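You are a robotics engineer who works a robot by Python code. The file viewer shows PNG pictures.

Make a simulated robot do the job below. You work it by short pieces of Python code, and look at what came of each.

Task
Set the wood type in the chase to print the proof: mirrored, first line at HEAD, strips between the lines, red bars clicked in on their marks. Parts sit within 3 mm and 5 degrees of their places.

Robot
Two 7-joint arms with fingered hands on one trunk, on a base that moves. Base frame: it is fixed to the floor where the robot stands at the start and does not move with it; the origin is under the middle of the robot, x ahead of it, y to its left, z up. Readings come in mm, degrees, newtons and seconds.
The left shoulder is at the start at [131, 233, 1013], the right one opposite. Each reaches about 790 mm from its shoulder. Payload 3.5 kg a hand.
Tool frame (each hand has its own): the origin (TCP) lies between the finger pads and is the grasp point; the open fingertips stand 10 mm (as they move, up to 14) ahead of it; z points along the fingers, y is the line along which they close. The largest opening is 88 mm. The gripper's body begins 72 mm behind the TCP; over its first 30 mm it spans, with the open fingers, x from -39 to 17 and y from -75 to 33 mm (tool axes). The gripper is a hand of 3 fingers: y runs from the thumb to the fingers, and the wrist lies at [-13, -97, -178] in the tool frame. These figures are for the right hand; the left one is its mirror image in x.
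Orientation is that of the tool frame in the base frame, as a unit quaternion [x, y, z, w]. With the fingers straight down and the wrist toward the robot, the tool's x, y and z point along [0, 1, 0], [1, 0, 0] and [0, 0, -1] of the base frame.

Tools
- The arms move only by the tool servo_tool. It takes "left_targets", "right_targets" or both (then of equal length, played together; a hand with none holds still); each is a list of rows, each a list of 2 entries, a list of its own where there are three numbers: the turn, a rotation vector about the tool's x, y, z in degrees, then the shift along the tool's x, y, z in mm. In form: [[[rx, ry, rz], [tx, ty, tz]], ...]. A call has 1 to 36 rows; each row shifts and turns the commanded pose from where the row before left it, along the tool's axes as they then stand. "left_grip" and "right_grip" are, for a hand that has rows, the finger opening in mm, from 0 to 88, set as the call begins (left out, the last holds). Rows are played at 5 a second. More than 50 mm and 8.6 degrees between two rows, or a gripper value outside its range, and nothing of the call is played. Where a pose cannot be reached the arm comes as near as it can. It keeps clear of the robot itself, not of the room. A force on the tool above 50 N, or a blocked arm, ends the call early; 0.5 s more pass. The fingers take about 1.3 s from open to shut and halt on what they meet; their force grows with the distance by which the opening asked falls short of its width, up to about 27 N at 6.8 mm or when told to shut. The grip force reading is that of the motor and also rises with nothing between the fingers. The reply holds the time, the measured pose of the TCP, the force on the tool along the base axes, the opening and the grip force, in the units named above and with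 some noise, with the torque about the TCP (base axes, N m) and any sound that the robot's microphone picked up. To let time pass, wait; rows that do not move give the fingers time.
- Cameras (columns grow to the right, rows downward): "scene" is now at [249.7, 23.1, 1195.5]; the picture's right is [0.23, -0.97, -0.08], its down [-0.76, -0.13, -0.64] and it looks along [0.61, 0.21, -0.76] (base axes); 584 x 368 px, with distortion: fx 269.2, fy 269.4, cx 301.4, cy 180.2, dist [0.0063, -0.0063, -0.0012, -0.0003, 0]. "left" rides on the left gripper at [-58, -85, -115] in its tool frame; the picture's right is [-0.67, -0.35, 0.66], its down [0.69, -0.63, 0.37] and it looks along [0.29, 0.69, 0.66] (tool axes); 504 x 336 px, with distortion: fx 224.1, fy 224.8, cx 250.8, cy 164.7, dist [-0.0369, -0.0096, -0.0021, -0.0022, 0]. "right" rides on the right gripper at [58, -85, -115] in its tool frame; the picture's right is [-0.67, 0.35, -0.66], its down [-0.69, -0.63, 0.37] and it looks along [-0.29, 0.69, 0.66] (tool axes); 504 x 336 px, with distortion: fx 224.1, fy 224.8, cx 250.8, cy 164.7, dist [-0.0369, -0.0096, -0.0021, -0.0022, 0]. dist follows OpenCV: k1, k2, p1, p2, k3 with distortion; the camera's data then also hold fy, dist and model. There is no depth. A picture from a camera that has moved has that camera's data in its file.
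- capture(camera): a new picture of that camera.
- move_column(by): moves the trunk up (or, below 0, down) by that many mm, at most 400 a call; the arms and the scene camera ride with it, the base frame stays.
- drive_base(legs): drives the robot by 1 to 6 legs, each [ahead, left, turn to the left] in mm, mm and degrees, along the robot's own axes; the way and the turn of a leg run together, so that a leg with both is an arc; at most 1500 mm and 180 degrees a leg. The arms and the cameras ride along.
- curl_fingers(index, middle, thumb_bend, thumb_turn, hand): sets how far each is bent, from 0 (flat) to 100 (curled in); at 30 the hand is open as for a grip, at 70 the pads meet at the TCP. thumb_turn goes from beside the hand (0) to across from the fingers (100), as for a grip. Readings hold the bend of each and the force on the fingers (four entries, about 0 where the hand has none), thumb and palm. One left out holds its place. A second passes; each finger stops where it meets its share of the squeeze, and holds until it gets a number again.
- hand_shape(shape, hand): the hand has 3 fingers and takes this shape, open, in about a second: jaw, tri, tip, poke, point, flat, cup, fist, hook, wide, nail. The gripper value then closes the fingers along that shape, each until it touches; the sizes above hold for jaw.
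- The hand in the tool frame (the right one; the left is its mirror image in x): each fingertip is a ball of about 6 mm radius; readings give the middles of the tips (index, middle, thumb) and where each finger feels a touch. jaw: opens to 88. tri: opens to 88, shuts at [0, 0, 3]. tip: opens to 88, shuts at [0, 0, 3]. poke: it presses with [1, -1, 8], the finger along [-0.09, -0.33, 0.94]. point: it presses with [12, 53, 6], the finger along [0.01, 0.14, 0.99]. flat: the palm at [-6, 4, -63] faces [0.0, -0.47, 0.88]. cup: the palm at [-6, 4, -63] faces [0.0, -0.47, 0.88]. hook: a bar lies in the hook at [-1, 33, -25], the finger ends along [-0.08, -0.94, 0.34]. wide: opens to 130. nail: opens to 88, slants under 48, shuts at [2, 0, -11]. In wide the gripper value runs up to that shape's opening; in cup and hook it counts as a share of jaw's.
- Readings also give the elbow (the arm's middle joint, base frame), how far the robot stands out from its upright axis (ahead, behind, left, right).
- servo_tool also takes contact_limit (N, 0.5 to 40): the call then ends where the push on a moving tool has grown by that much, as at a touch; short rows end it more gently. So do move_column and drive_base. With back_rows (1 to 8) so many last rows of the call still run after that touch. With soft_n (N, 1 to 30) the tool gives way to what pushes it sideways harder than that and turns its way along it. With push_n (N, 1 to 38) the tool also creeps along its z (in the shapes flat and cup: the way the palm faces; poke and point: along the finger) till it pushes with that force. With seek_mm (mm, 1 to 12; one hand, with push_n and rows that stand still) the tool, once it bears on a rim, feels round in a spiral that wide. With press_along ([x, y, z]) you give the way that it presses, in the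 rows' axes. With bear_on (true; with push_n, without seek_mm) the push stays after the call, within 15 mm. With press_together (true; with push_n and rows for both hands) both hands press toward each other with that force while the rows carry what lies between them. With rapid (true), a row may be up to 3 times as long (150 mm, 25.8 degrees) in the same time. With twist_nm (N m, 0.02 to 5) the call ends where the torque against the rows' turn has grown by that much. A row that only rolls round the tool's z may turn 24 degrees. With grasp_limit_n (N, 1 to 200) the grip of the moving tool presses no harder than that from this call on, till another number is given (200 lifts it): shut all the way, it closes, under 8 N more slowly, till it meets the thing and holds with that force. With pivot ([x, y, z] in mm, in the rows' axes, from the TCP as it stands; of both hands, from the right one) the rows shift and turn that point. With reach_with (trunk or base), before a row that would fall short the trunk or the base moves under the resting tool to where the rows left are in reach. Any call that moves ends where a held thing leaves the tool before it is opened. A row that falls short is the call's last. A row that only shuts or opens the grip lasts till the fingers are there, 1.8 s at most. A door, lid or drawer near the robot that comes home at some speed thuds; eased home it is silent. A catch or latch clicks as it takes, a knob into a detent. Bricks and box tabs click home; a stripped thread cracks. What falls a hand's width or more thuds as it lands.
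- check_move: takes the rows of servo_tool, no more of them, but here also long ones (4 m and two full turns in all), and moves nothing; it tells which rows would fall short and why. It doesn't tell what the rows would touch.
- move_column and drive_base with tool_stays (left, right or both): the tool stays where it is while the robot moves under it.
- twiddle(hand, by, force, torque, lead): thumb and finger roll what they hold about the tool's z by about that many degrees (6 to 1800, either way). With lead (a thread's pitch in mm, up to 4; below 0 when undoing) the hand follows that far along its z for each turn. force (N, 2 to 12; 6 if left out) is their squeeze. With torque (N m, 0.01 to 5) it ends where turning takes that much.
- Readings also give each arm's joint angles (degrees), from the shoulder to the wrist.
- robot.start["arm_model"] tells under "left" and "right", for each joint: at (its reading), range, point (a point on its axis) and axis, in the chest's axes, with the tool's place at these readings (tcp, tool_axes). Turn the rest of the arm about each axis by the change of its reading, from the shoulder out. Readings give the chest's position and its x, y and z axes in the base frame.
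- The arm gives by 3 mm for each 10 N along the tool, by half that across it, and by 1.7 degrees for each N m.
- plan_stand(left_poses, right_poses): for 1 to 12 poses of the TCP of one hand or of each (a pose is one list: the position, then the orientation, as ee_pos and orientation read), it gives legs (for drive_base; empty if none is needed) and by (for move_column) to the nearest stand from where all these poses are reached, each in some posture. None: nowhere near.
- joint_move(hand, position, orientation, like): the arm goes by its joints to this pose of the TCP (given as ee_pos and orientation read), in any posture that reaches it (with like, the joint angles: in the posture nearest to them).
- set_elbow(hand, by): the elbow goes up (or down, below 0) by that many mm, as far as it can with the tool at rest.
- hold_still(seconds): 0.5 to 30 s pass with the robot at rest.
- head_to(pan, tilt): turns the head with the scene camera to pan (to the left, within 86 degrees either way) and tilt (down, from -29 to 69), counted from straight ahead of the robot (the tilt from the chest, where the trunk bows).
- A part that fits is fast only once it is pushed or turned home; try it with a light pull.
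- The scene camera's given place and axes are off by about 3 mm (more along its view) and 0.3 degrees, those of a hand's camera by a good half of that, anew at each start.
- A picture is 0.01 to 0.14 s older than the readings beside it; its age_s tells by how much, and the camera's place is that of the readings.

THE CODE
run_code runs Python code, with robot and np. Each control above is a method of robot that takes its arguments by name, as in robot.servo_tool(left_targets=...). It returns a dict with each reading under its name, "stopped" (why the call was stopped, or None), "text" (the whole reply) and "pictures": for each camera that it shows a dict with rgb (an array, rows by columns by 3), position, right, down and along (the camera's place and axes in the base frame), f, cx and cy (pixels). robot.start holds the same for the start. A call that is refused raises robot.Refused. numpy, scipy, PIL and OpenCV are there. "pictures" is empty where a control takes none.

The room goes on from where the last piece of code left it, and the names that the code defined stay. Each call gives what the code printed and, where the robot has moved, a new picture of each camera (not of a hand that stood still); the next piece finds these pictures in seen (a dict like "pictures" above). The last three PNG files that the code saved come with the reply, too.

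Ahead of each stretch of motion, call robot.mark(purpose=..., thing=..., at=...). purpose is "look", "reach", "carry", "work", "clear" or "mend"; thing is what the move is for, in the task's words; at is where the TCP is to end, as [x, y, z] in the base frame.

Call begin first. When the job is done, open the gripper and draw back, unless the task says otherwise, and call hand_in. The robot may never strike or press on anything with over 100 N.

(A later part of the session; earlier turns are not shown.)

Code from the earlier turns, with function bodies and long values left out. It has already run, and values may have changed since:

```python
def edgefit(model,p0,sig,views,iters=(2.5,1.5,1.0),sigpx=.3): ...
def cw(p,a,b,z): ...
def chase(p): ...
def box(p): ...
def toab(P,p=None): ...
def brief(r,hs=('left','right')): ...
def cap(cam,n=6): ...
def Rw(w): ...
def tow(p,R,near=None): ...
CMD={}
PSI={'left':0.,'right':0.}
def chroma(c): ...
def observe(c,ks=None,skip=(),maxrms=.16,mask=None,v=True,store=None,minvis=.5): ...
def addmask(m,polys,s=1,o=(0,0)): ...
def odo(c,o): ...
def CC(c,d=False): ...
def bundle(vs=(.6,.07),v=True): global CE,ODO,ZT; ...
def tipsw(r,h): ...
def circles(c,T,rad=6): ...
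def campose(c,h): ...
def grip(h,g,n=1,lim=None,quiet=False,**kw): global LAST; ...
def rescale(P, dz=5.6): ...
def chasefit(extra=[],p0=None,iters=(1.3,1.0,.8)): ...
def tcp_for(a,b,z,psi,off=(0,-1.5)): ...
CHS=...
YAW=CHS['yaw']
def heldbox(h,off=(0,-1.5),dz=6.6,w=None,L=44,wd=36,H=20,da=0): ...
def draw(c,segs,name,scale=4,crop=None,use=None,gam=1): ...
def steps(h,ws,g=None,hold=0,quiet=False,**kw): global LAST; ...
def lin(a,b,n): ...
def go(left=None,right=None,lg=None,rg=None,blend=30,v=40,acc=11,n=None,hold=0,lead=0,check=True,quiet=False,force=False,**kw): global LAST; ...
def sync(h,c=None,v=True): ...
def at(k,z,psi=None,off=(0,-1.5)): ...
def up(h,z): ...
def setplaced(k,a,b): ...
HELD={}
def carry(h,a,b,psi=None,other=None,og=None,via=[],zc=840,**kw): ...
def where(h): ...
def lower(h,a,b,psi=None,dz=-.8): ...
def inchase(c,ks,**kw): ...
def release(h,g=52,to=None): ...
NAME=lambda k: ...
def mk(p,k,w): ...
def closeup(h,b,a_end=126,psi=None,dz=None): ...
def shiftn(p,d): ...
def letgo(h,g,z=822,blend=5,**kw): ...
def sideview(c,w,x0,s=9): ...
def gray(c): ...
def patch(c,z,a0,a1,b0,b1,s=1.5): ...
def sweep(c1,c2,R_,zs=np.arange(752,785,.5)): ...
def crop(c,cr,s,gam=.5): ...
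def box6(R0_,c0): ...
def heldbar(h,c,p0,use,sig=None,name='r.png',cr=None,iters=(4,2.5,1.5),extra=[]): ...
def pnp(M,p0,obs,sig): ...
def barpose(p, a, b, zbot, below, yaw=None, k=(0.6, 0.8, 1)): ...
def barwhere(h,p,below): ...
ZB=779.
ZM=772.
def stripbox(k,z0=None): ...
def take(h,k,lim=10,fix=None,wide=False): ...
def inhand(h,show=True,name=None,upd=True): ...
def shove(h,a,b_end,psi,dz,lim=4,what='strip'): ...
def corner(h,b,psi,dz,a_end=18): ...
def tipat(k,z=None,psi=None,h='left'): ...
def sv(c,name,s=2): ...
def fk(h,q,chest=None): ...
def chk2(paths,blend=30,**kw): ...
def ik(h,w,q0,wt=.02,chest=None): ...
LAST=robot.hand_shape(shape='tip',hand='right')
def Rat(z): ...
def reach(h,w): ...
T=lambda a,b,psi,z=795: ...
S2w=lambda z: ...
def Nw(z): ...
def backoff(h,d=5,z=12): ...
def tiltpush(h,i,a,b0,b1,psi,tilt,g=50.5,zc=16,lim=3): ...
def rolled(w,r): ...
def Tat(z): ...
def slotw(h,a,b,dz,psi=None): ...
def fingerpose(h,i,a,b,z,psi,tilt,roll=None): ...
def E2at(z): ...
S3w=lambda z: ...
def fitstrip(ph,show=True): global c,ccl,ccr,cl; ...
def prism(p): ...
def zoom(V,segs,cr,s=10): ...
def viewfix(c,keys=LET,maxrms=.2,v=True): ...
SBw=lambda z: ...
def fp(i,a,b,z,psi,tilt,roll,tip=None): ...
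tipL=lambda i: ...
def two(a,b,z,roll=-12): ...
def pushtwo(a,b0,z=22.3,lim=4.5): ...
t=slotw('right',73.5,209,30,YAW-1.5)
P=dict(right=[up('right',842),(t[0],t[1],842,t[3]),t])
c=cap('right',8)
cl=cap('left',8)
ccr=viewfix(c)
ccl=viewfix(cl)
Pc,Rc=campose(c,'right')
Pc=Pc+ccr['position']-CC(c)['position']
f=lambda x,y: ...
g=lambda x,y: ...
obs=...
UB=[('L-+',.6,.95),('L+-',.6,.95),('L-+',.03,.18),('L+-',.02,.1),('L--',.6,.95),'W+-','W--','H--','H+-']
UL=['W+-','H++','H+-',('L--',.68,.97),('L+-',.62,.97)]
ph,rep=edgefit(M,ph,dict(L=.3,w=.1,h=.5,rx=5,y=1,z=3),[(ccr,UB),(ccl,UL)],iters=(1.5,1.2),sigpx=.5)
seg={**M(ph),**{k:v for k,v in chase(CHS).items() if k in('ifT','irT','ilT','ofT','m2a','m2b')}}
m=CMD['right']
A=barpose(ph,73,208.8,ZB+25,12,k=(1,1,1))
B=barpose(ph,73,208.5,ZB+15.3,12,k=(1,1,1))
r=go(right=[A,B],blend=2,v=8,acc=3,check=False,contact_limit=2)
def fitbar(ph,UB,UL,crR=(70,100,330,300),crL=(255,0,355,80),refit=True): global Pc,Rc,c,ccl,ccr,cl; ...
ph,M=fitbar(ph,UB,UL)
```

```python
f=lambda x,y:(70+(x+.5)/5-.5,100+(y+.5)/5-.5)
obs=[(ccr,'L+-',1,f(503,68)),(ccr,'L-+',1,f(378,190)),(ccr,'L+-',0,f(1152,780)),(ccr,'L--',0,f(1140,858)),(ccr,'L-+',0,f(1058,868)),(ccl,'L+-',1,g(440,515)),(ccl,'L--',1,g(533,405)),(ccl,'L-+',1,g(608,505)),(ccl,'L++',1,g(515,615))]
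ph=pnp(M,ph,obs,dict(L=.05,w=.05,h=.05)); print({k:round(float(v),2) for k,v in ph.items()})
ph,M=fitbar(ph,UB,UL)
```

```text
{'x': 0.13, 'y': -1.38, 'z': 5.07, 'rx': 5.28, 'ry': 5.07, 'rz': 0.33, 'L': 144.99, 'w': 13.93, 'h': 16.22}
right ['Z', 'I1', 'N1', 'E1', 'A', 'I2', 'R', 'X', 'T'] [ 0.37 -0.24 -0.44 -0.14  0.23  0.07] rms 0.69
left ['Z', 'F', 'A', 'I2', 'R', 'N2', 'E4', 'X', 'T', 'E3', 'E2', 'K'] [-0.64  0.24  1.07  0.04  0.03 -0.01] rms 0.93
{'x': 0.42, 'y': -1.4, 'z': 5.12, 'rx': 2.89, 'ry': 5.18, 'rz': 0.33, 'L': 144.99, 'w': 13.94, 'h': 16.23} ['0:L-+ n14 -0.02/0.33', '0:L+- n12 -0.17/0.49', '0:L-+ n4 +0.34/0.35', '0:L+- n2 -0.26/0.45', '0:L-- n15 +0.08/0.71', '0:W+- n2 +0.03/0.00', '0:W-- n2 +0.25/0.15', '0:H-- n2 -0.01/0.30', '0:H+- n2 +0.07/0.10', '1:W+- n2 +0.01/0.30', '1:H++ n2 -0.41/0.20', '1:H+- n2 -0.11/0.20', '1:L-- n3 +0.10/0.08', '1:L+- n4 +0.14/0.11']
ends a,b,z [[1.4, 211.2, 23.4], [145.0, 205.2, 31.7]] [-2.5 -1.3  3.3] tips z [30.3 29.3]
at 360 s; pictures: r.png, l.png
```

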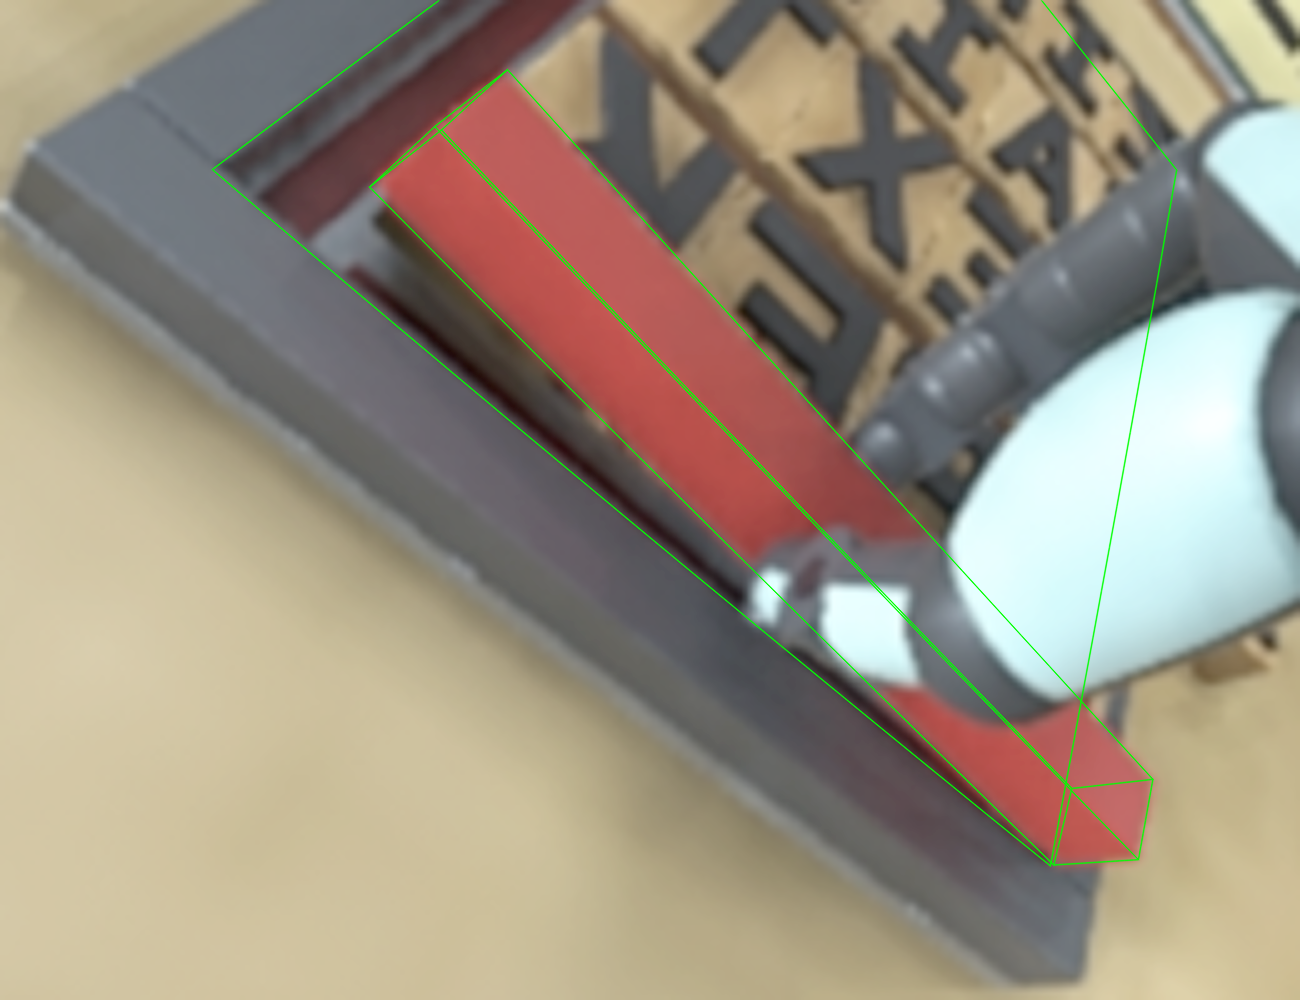

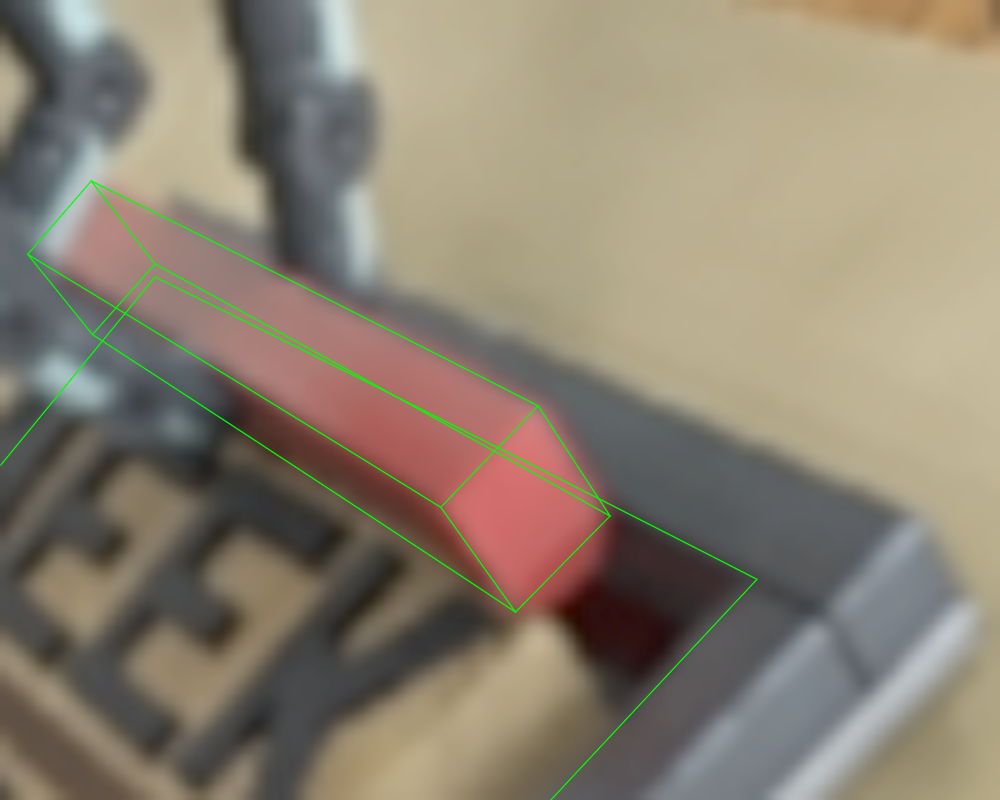

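```python
w=CMD['right'].copy(); t=w+[0,0,0,2.6,0,-2]; t[:2]+=cw(CHS,0,.3,0)[:2]-cw(CHS,0,0,0)[:2]
steps('right',lin(w,t,3)); sync('right')
ph,M=fitbar(ph,UB,UL)
```

```text
t 361.0 stopped: None
  right [437.7 226.3 811.9] psi 8.82 tilt [-4.   -3.97] F [-0.5, -0.7, -1.4] gap 9.2 gf 11.8 ff [11.7, 0.0, 0.0, 0.0, 11.8, 0.0] tips [[0.6, 8.9, 3.1], [-7.1, -1.7, -49.5], [1.2, -13.0, 2.5]] q [141.1, 18.3, -99.5, 125.9, -140.7, 96.1, -76.3]
  >> right_touch: [[1.4, 5.5, 2.7], -, [2.7, -7.8, 2.3]]
sync right [437.43 226.52 812.26   8.66  -4.05  -3.94] cam-ee [-0.54  0.45  0.72] meas-cmd [-1.19 -0.12  0.63 -0.13  0.1  -0.02]
right ['Z', 'I1', 'N1', 'E1', 'A', 'I2', 'R', 'X', 'T'] [ 0.3  -0.52  0.18 -0.15  0.14  0.2 ] rms 1.12
left ['Z', 'F', 'A', 'I2', 'R', 'N2', 'E4', 'X', 'T', 'E3', 'E2', 'K'] [-0.57  0.23  1.03  0.04  0.03 -0.02] rms 0.9
{'x': 0.57, 'y': -2.22, 'z': 2.24, 'rx': 6.63, 'ry': 4.45, 'rz': -0.07, 'L': 144.99, 'w': 13.93, 'h': 16.23} ['0:L-+ n14 +0.12/0.64', '0:L+- n5 -0.10/0.64', '0:L-+ n3 -0.44/0.79', '0:L+- n1 +1.06/0.00', '0:L-- n9 -0.14/0.52', '0:W+- n2 -0.33/0.17', '0:W-- n1 -0.32/0.00', '0:H+- n3 -0.18/0.11', '1:W+- n2 +0.23/0.12', '1:H+- n1 +0.36/0.00', '1:L-- n4 -0.30/0.30', '1:L+- n2 +0.84/0.12']
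ends a,b,z [[1.5, 210.9, 30.8], [145.5, 211.4, 32.1]] [0.2 2.6 0.5] tips z [31.4 30.4]
at 361 s; pictures: scene, r.png, l.png
```

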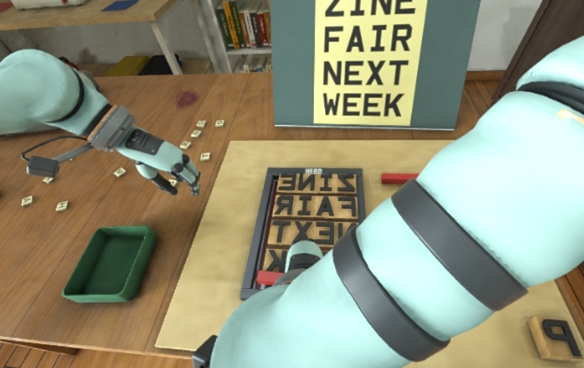

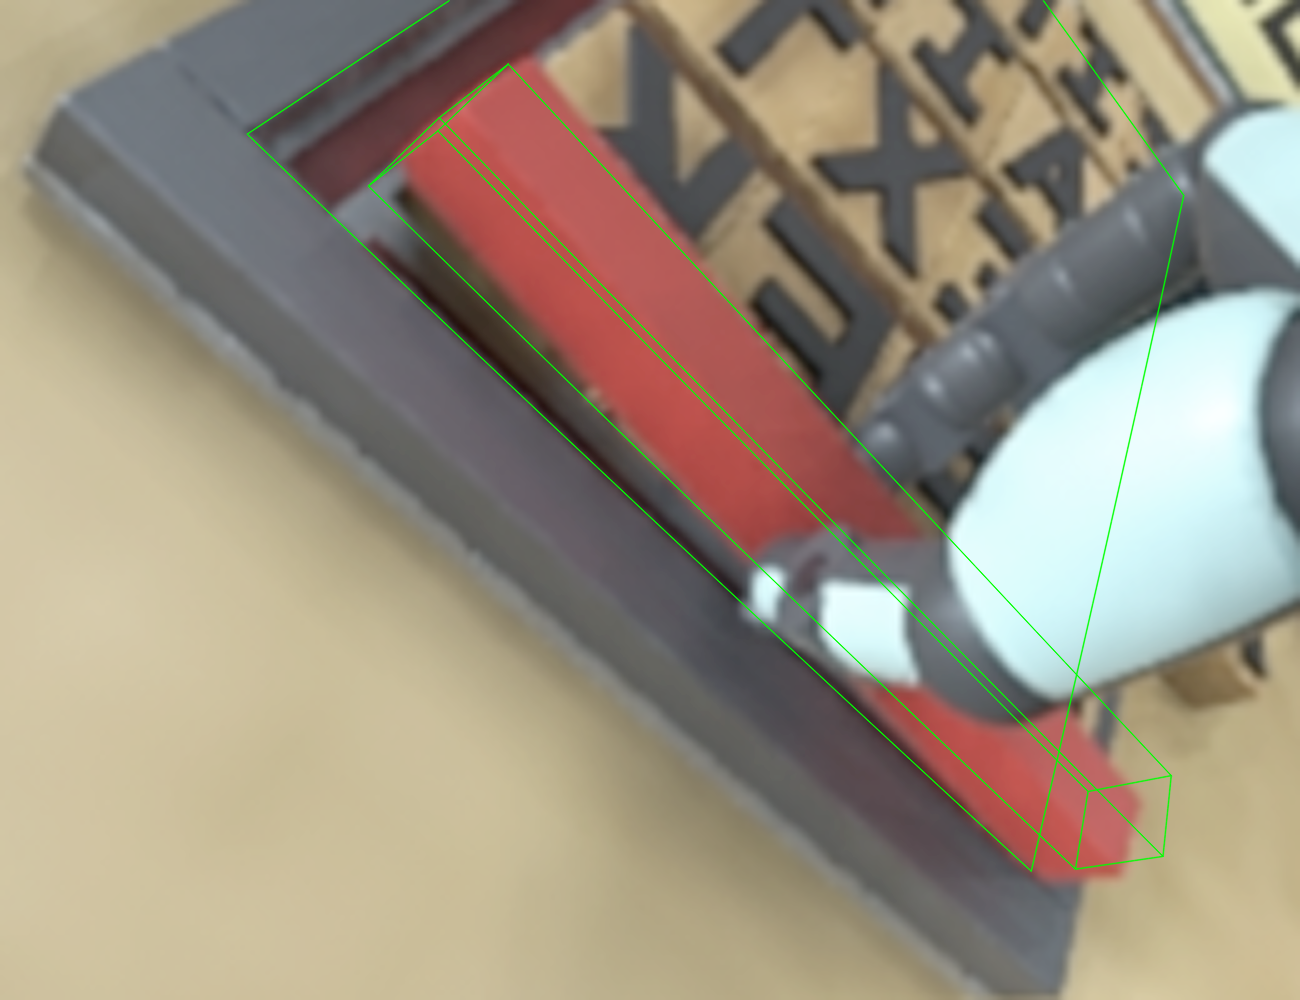

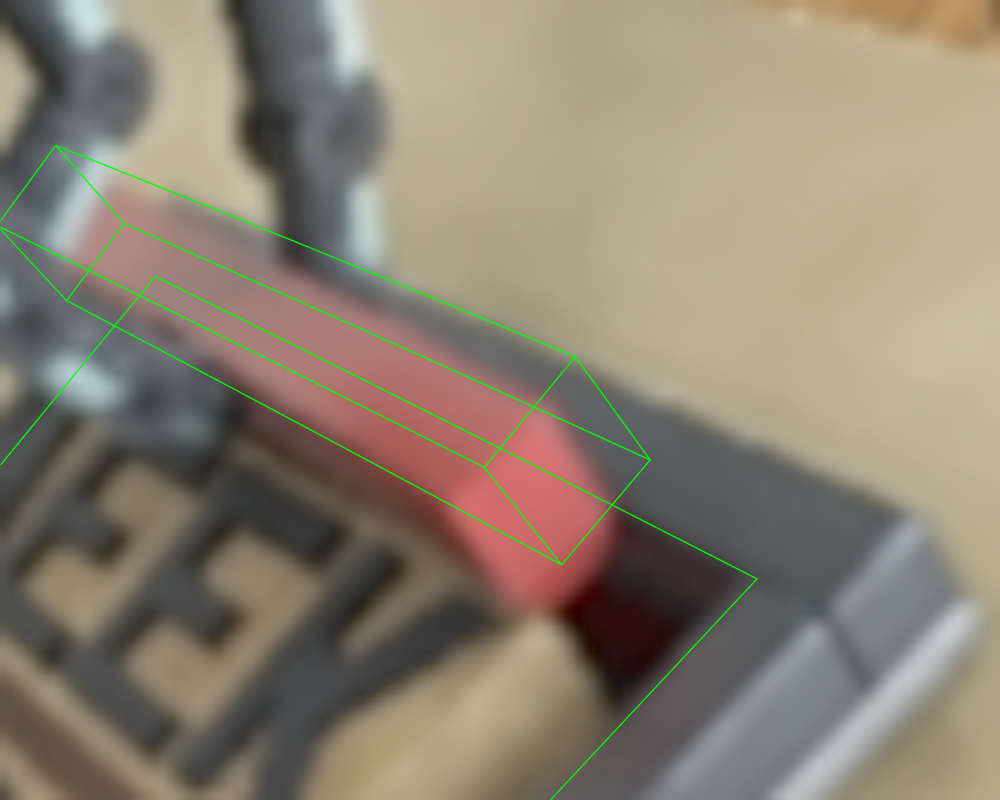

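```python
obs=[(ccr,'L+-',1,f(532,55)),(ccr,'L-+',1,f(402,168)),(ccr,'L+-',0,f(1142,800)),(ccr,'L--',0,f(1122,878)),(ccr,'L-+',0,f(1040,885)),(ccl,'L+-',1,g(445,512)),(ccl,'L--',1,g(540,400)),(ccl,'L-+',1,g(612,505)),(ccl,'L++',1,g(520,612))]
ph=pnp(M,ph,obs,dict(L=.05,w=.05,h=.05)); print({k:round(float(v),2) for k,v in ph.items()})
ph,M=fitbar(ph,UB,UL)
r=robot.hold_still(seconds=.5) if False else None
for x in(-72,-36,0,36,72):
    print(x,[np.r_[toab(P),P[2]-ZB].round(1).tolist() for P in(M.o+M.R@np.array([x,y,z]) for y,z in((7,8),(4,12),(-4,12),(-7,8)))])
draw(ccl,{},'s.png',16,(285,25,345,80),gam=.6)
```

```text
{'x': 0.15, 'y': -0.93, 'z': 6.02, 'rx': 4.36, 'ry': 6.4, 'rz': 3.33, 'L': 144.99, 'w': 13.93, 'h': 16.23}
right ['Z', 'I1', 'N1', 'E1', 'A', 'I2', 'R', 'X', 'T'] [ 0.3  -0.52  0.17 -0.15  0.14  0.2 ] rms 1.12
left ['Z', 'F', 'A', 'I2', 'R', 'N2', 'E4', 'X', 'T', 'E3', 'E2', 'K'] [-0.57  0.23  1.03  0.04  0.03 -0.01] rms 0.91
{'x': 0.92, 'y': -0.86, 'z': 6.05, 'rx': 3.23, 'ry': 6.15, 'rz': 3.33, 'L': 144.99, 'w': 13.97, 'h': 16.25} ['0:L-+ n14 +0.12/0.42', '0:L+- n12 -0.36/0.51', '0:L-+ n4 +0.37/0.29', '0:L+- n2 +0.00/0.30', '0:L-- n16 +0.21/0.64', '0:W+- n2 +0.17/0.15', '0:W-- n2 -0.09/0.38', '0:H-- n2 -0.19/0.28', '0:H+- n2 -0.02/0.09', '1:W+- n2 -0.63/0.11', '1:H++ n2 -0.51/0.13', '1:H+- n2 -0.31/0.33', '1:L-- n3 -0.06/0.10', '1:L+- n4 +0.02/0.15']
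ends a,b,z [[1.8, 213.2, 24.8], [145.4, 205.7, 30.7]] [-3.  -0.9  2.3] tips z [31.4 30.4]
-72 [[1.7, 206.1, 16.9], [2.0, 209.0, 12.9], [2.5, 217.0, 12.8], [2.4, 220.1, 16.7]]
-36 [[37.6, 204.2, 18.4], [38.0, 207.2, 14.4], [38.4, 215.1, 14.3], [38.4, 218.2, 18.2]]
0 [[73.6, 202.4, 19.9], [73.9, 205.3, 15.8], [74.3, 213.3, 15.7], [74.3, 216.3, 19.7]]
36 [[109.5, 200.5, 21.4], [109.8, 203.4, 17.3], [110.2, 211.4, 17.2], [110.2, 214.5, 21.2]]
72 [[145.4, 198.6, 22.8], [145.7, 201.5, 18.8], [146.1, 209.5, 18.7], [146.1, 212.6, 22.6]]
at 361 s; pictures: r.png, l.png, s.png
```

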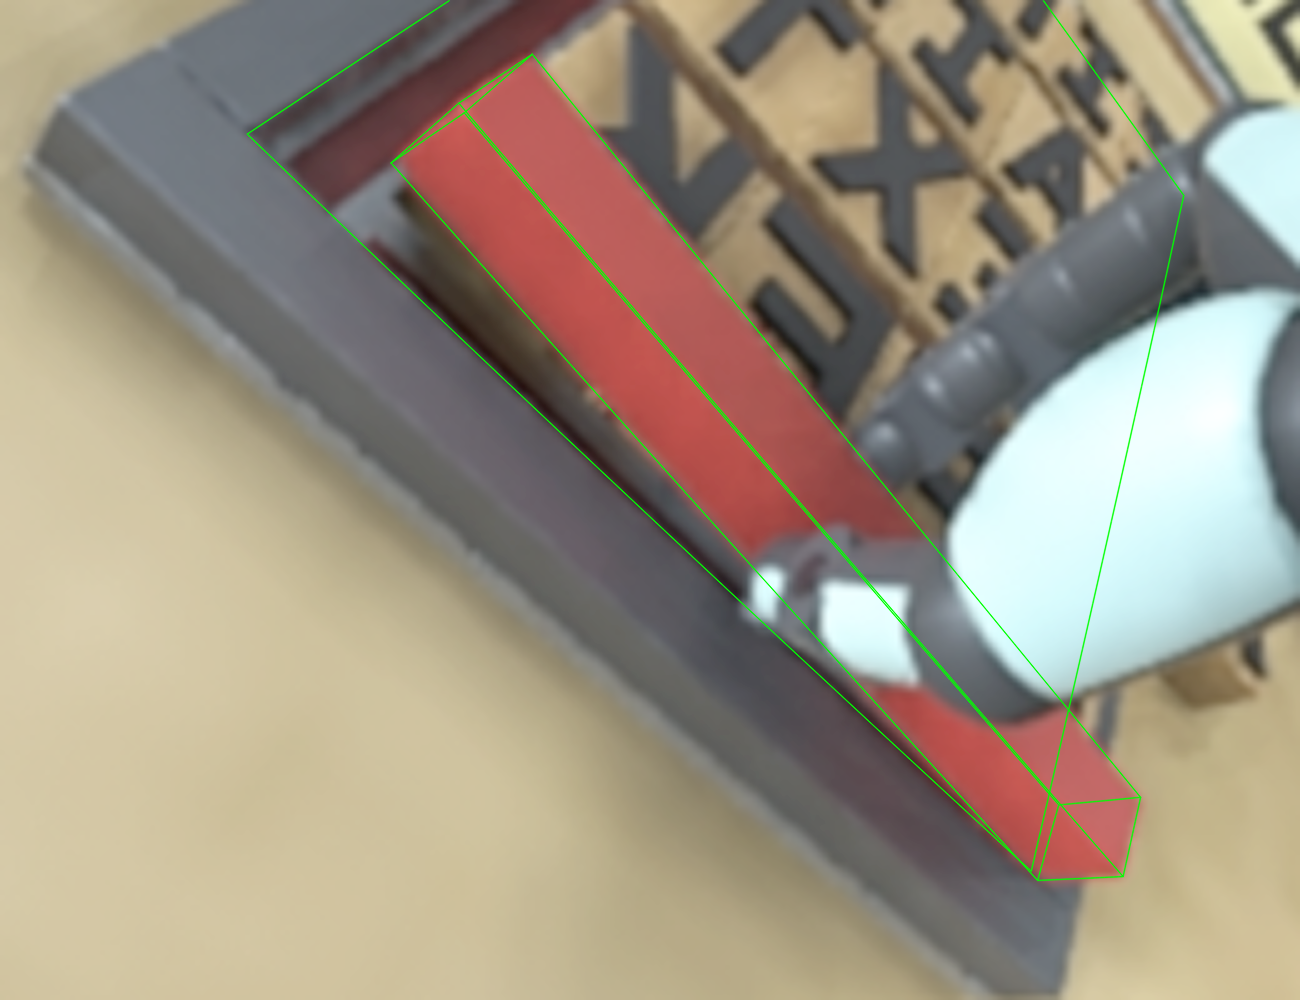

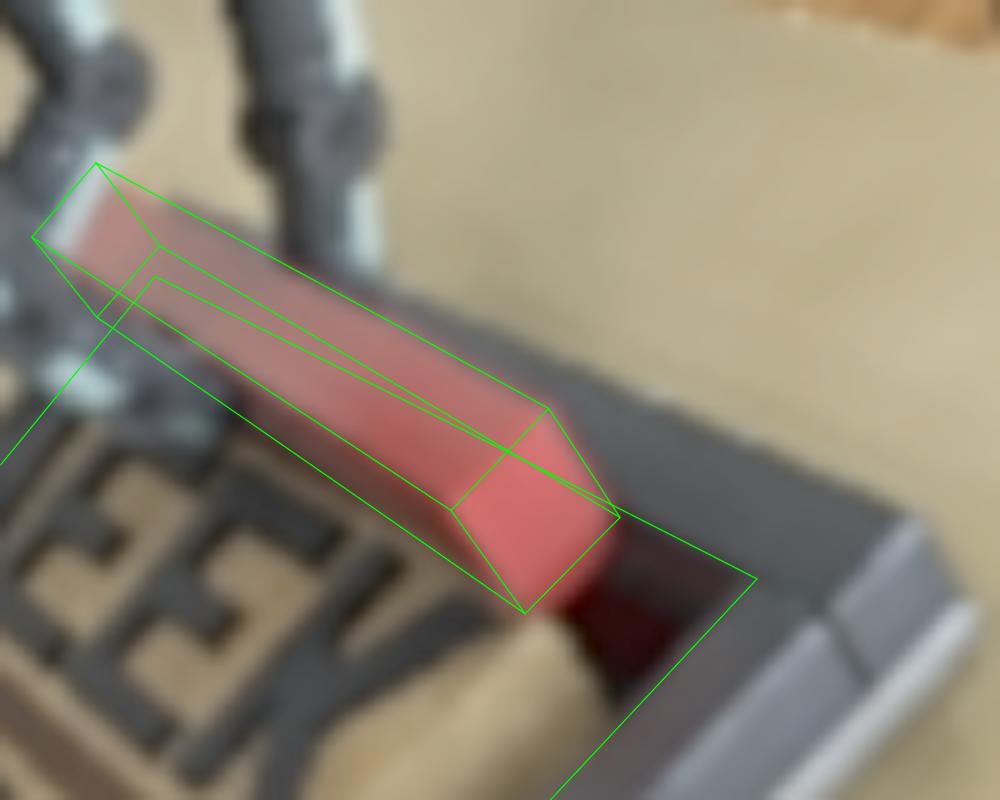

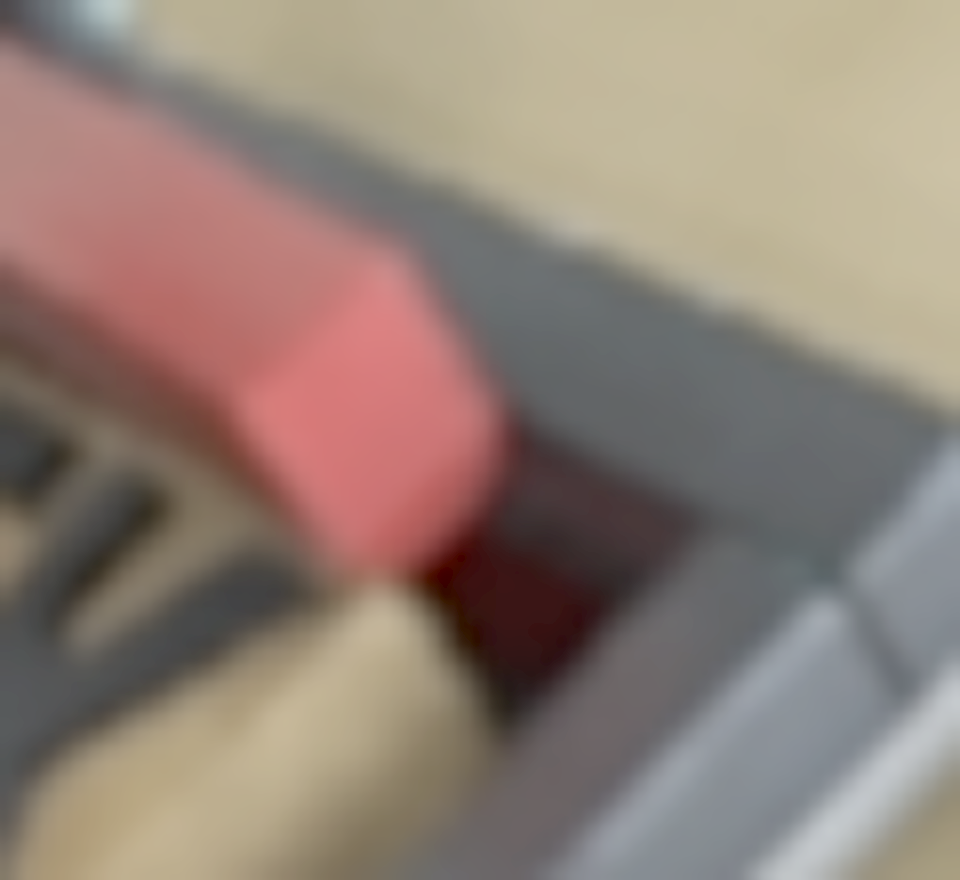

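```python
w=CMD['right'].copy(); t=w+[0,0,-1.2,3,0,0]; t[:2]+=cw(CHS,0,-.8,0)[:2]-cw(CHS,0,0,0)[:2]
steps('right',lin(w,t,3)); sync('right')
# predict: bar keeps either its place in the room or in the hand; fit from both guesses
Rw_old=M.R.copy(); o_old=M.o.copy()
c=cap('right',8); cl=cap('left',8); ccr=viewfix(c); ccl=viewfix(cl)
draw(ccr,{},'r.png',5,(70,100,330,300),gam=.7); draw(ccl,{},'l.png',10,(255,0,355,80),gam=.7)
```

```text
t 361.9 stopped: None
  right [439.3 225.9 812.1] psi 11.51 tilt [-3.75 -4.04] F [-0.6, -0.4, 0.2] gap 9.0 gf 12.2 ff [10.9, 0.0, 0.0, 0.0, 11.1, 0.1] tips [[0.6, 8.9, 3.1], [-7.1, -1.7, -49.5], [1.2, -13.0, 2.5]] q [140.8, 19.2, -99.8, 126.6, -141.6, 94.3, -77.6]
  >> right_touch: [[1.1, 5.4, 2.6], -, [2.3, -7.1, 2.8]]
sync right [438.83 225.83 812.    11.42  -3.81  -4.  ] cam-ee [-0.93 -0.13 -0.2 ] meas-cmd [ 0.61 -0.81  0.94 -0.24  0.24 -0.07]
right ['I1', 'N1', 'E1', 'A', 'I2', 'R', 'X', 'T'] [-0.29 -1.29 -0.   -0.1   0.09  0.18] rms 0.97
left ['Z', 'F', 'A', 'I2', 'R', 'N2', 'E4', 'X', 'T', 'E3', 'E2', 'K'] [-0.61  0.18  1.05  0.04  0.03 -0.03] rms 0.93
at 362 s; pictures: scene, r.png, l.png
```

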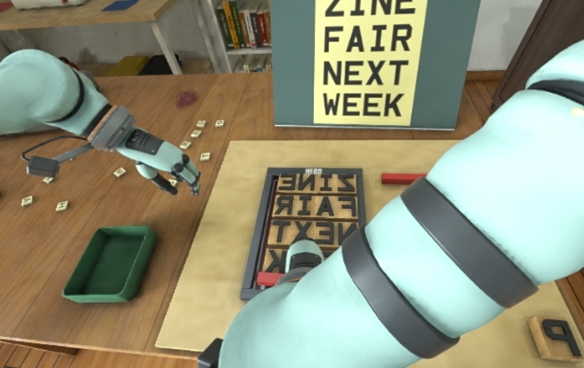

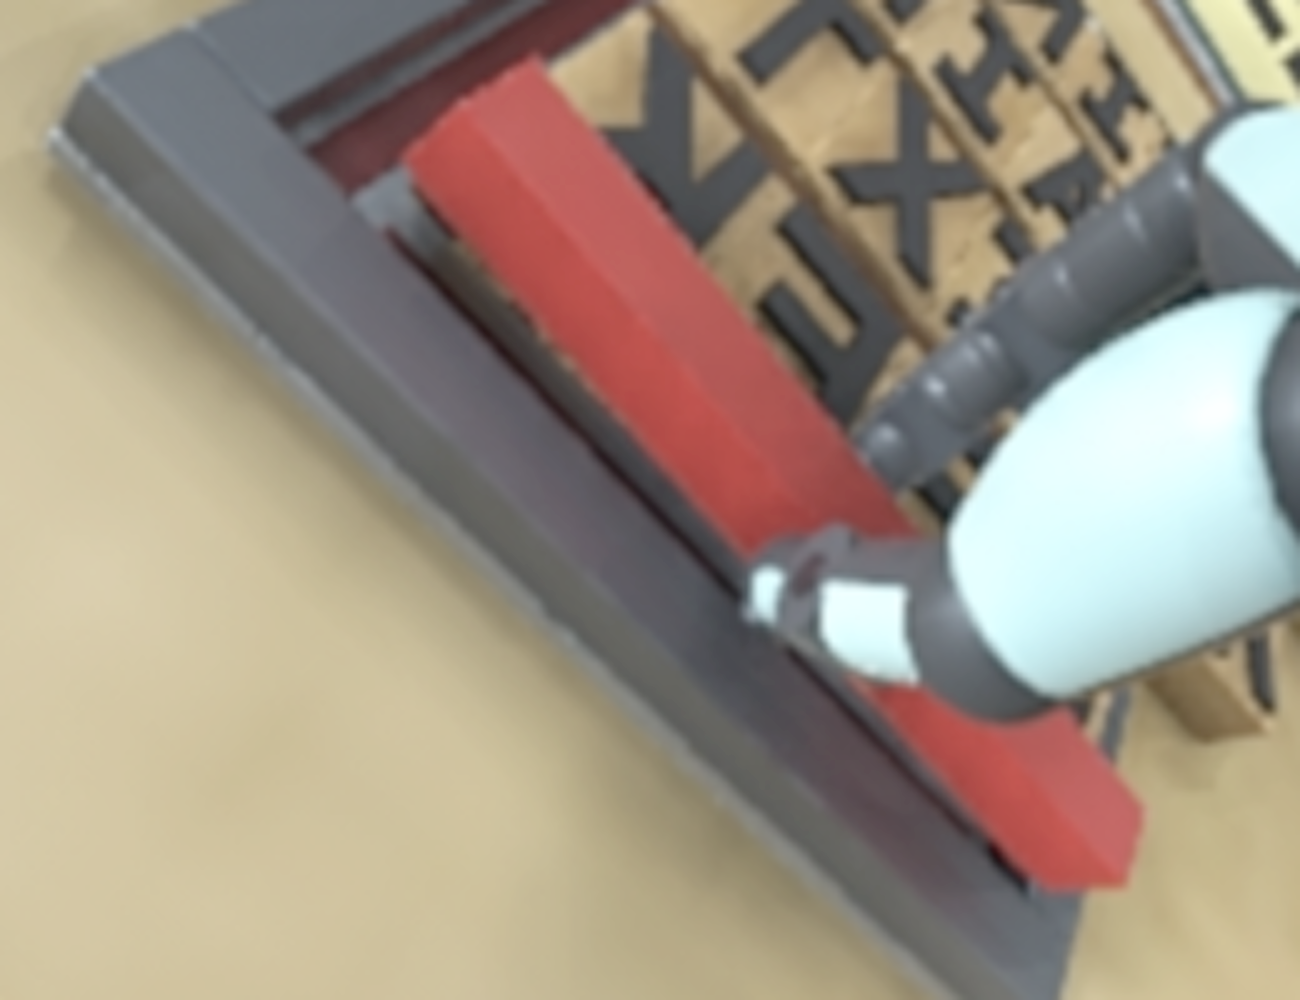

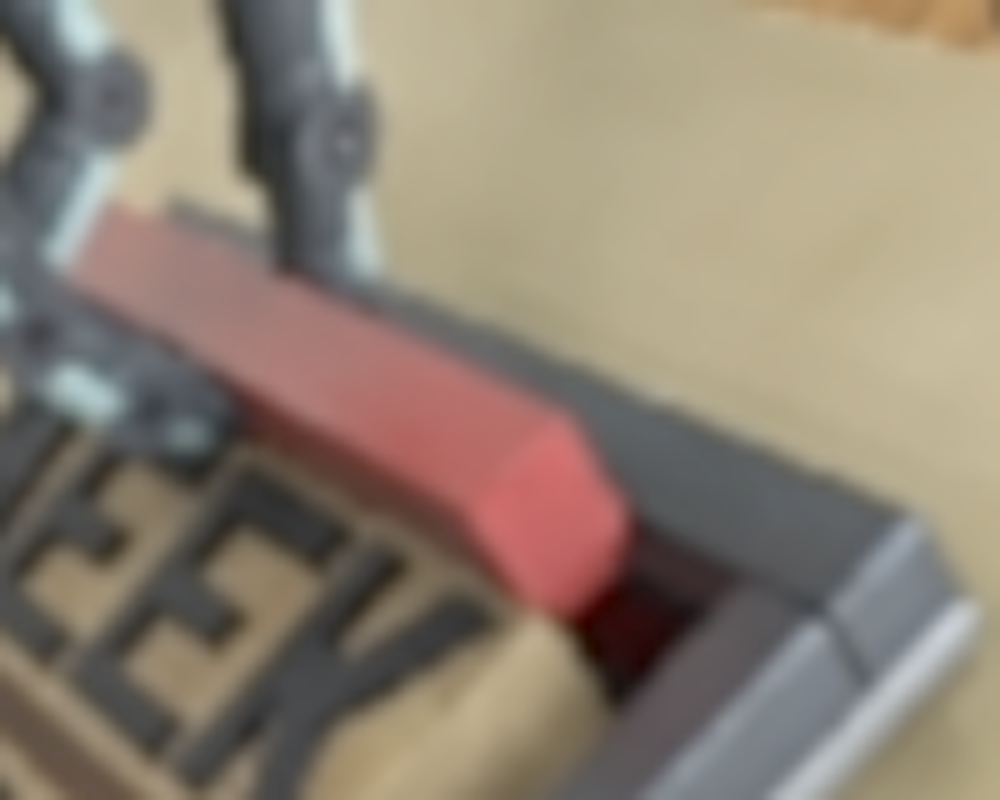

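```python
ph,M=fitbar(ph,UB,UL)
for x in(-72,72):
    print(x,[np.r_[toab(P),P[2]-ZB].round(1).tolist() for P in(M.o+M.R@np.array([x,y,z]) for y,z in((7,8),(4,12),(-4,12),(-7,8)))])
```

```text
right ['I1', 'N1', 'E1', 'A', 'I2', 'R', 'X', 'T'] [-0.28 -1.29 -0.   -0.1   0.09  0.18] rms 0.97
left ['Z', 'F', 'A', 'I2', 'R', 'N2', 'E4', 'X', 'T', 'E3', 'E2', 'K'] [-0.61  0.18  1.04  0.04  0.03 -0.03] rms 0.92
{'x': 1.02, 'y': -1.07, 'z': 6.16, 'rx': 2.46, 'ry': 5.21, 'rz': 4.53, 'L': 144.99, 'w': 14.01, 'h': 16.28} ['0:L-+ n15 +0.18/0.50', '0:L+- n14 -0.33/0.39', '0:L-+ n4 +0.21/0.12', '0:L+- n2 -0.34/0.50', '0:L-- n15 +0.24/0.51', '0:W+- n2 +0.08/0.10', '0:W-- n2 -0.13/0.11', '0:H-- n2 -0.18/0.24', '0:H+- n2 +0.07/0.25', '1:W+- n2 -0.17/0.66', '1:H++ n2 +0.14/0.36', '1:H+- n2 -0.31/0.29', '1:L-- n3 -0.11/0.10', '1:L+- n4 -0.07/0.12']
ends a,b,z [[1.6, 210.4, 25.1], [145.5, 206.8, 28.7]] [-1.5 -1.4  1.4] tips z [30.6 29.7]
-72 [[1.6, 203.2, 17.3], [1.7, 206.1, 13.2], [1.9, 214.1, 13.0], [1.9, 217.2, 16.9]]
72 [[145.5, 199.6, 20.9], [145.6, 202.5, 16.8], [145.9, 210.5, 16.6], [145.8, 213.6, 20.5]]
at 362 s; pictures: r.png, l.png
```

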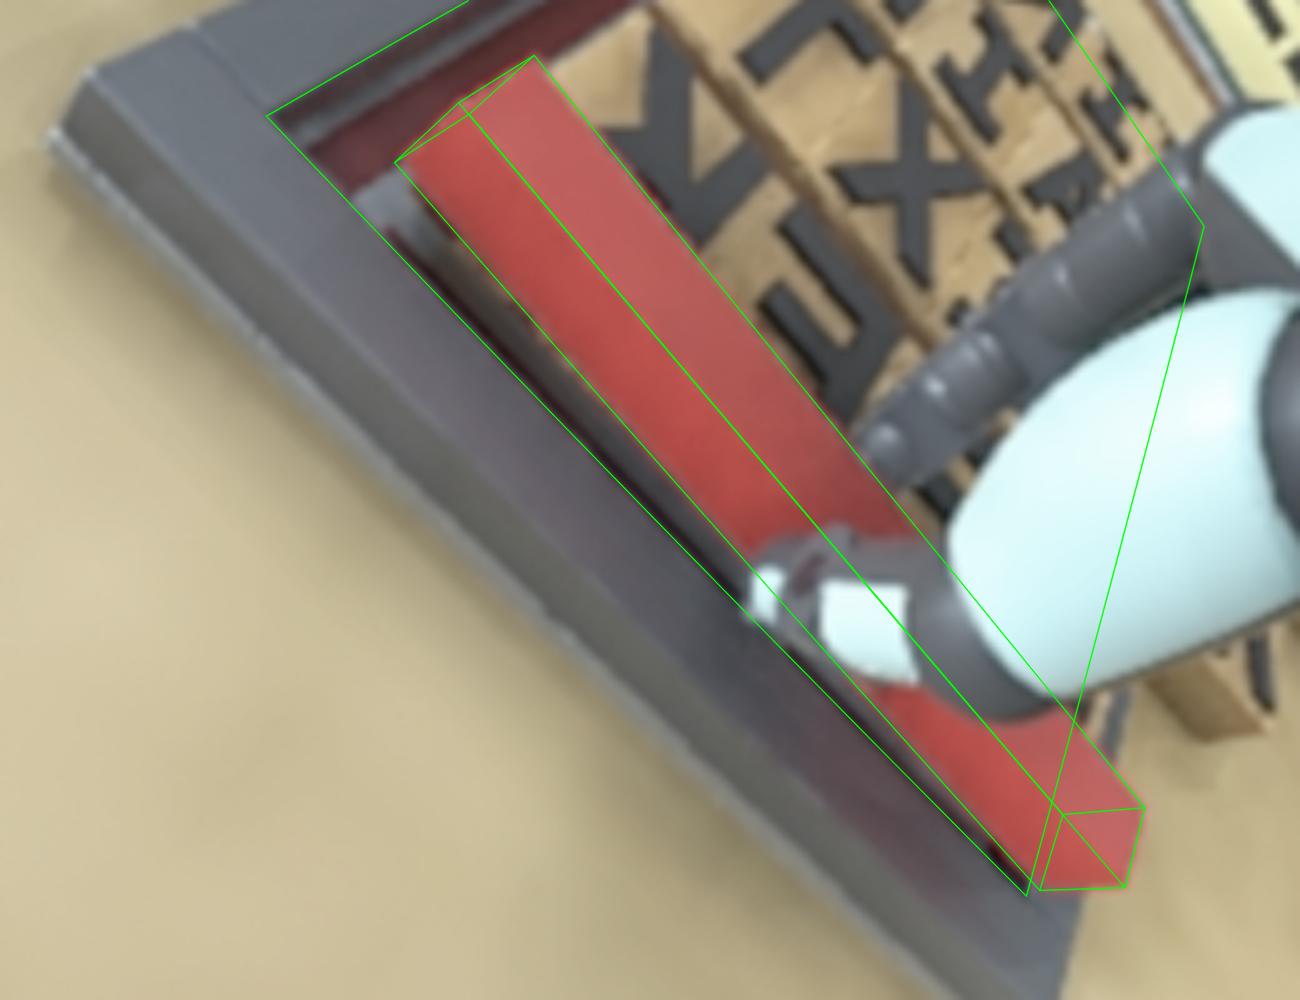

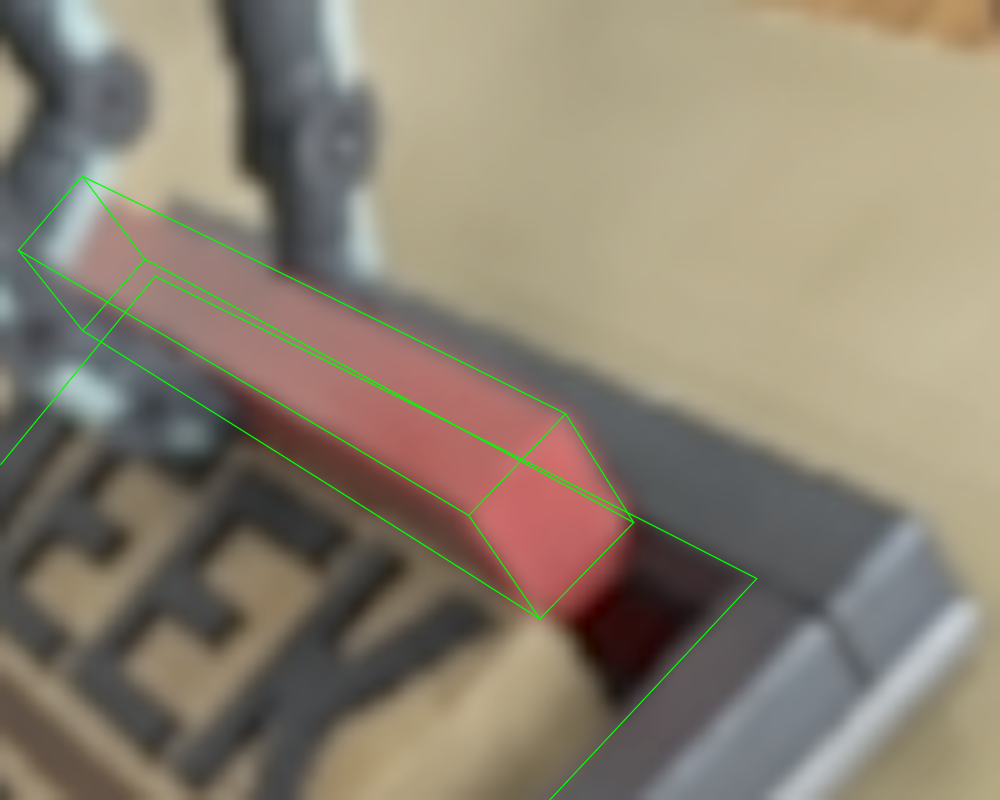

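```python
release('right',21); brief(LAST,['right']); print(LAST['text'].split('\n')[:2],[l for l in LAST['text'].split('\n') if 'sound' in l.lower()])
c=cap('right',8); cl=cap('left',8); ccr=viewfix(c); ccl=viewfix(cl)
P_=cw(CHS,73,208.6,0); sb=dict(x=P_[0],y=P_[1],yaw=YAW+90,L=144,w=14,zt=ZB+20,zb=ZB+4)
draw(ccr,box(sb),'r.png',5,(70,100,330,300),gam=.7); draw(ccl,box(sb),'l.png',10,(255,0,355,80),gam=.7)
```

```text
t 363.4 stopped: None
  right [439.5 225.5 811.6] psi 11.51 tilt [-3.75 -4.04] F [-0.5, 0.6, -0.5] gap 19.6 gf 0.2 ff [0.0, 0.1, 0.1, 0.0, 0.1, 0.0] tips [[0.4, 16.9, 4.1], [-8.5, -3.1, -41.2], [1.2, -17.6, 3.2]] q [140.8, 19.2, -99.9, 126.6, -141.7, 94.2, -77.6]
  >> left_mean force: [0.17, 0.05, -0.06]
  >> right_mean force: [-0.1, -0.16, -0.31]
['time: 363.4', 'left_ee_pos: [526.9, 454.2, 852.7]'] []
right ['I1', 'N1', 'E1', 'A', 'I2', 'R', 'X', 'T', 'E2', 'K'] [-0.18 -0.98  0.14 -0.02  0.08  0.09] rms 0.86
left ['Z', 'F', 'A', 'I2', 'R', 'N2', 'E4', 'X', 'T', 'E2', 'K'] [-0.73  0.14  0.55  0.01  0.06 -0.04] rms 0.75
at 363 s; pictures: scene, right, r.png, l.png
```

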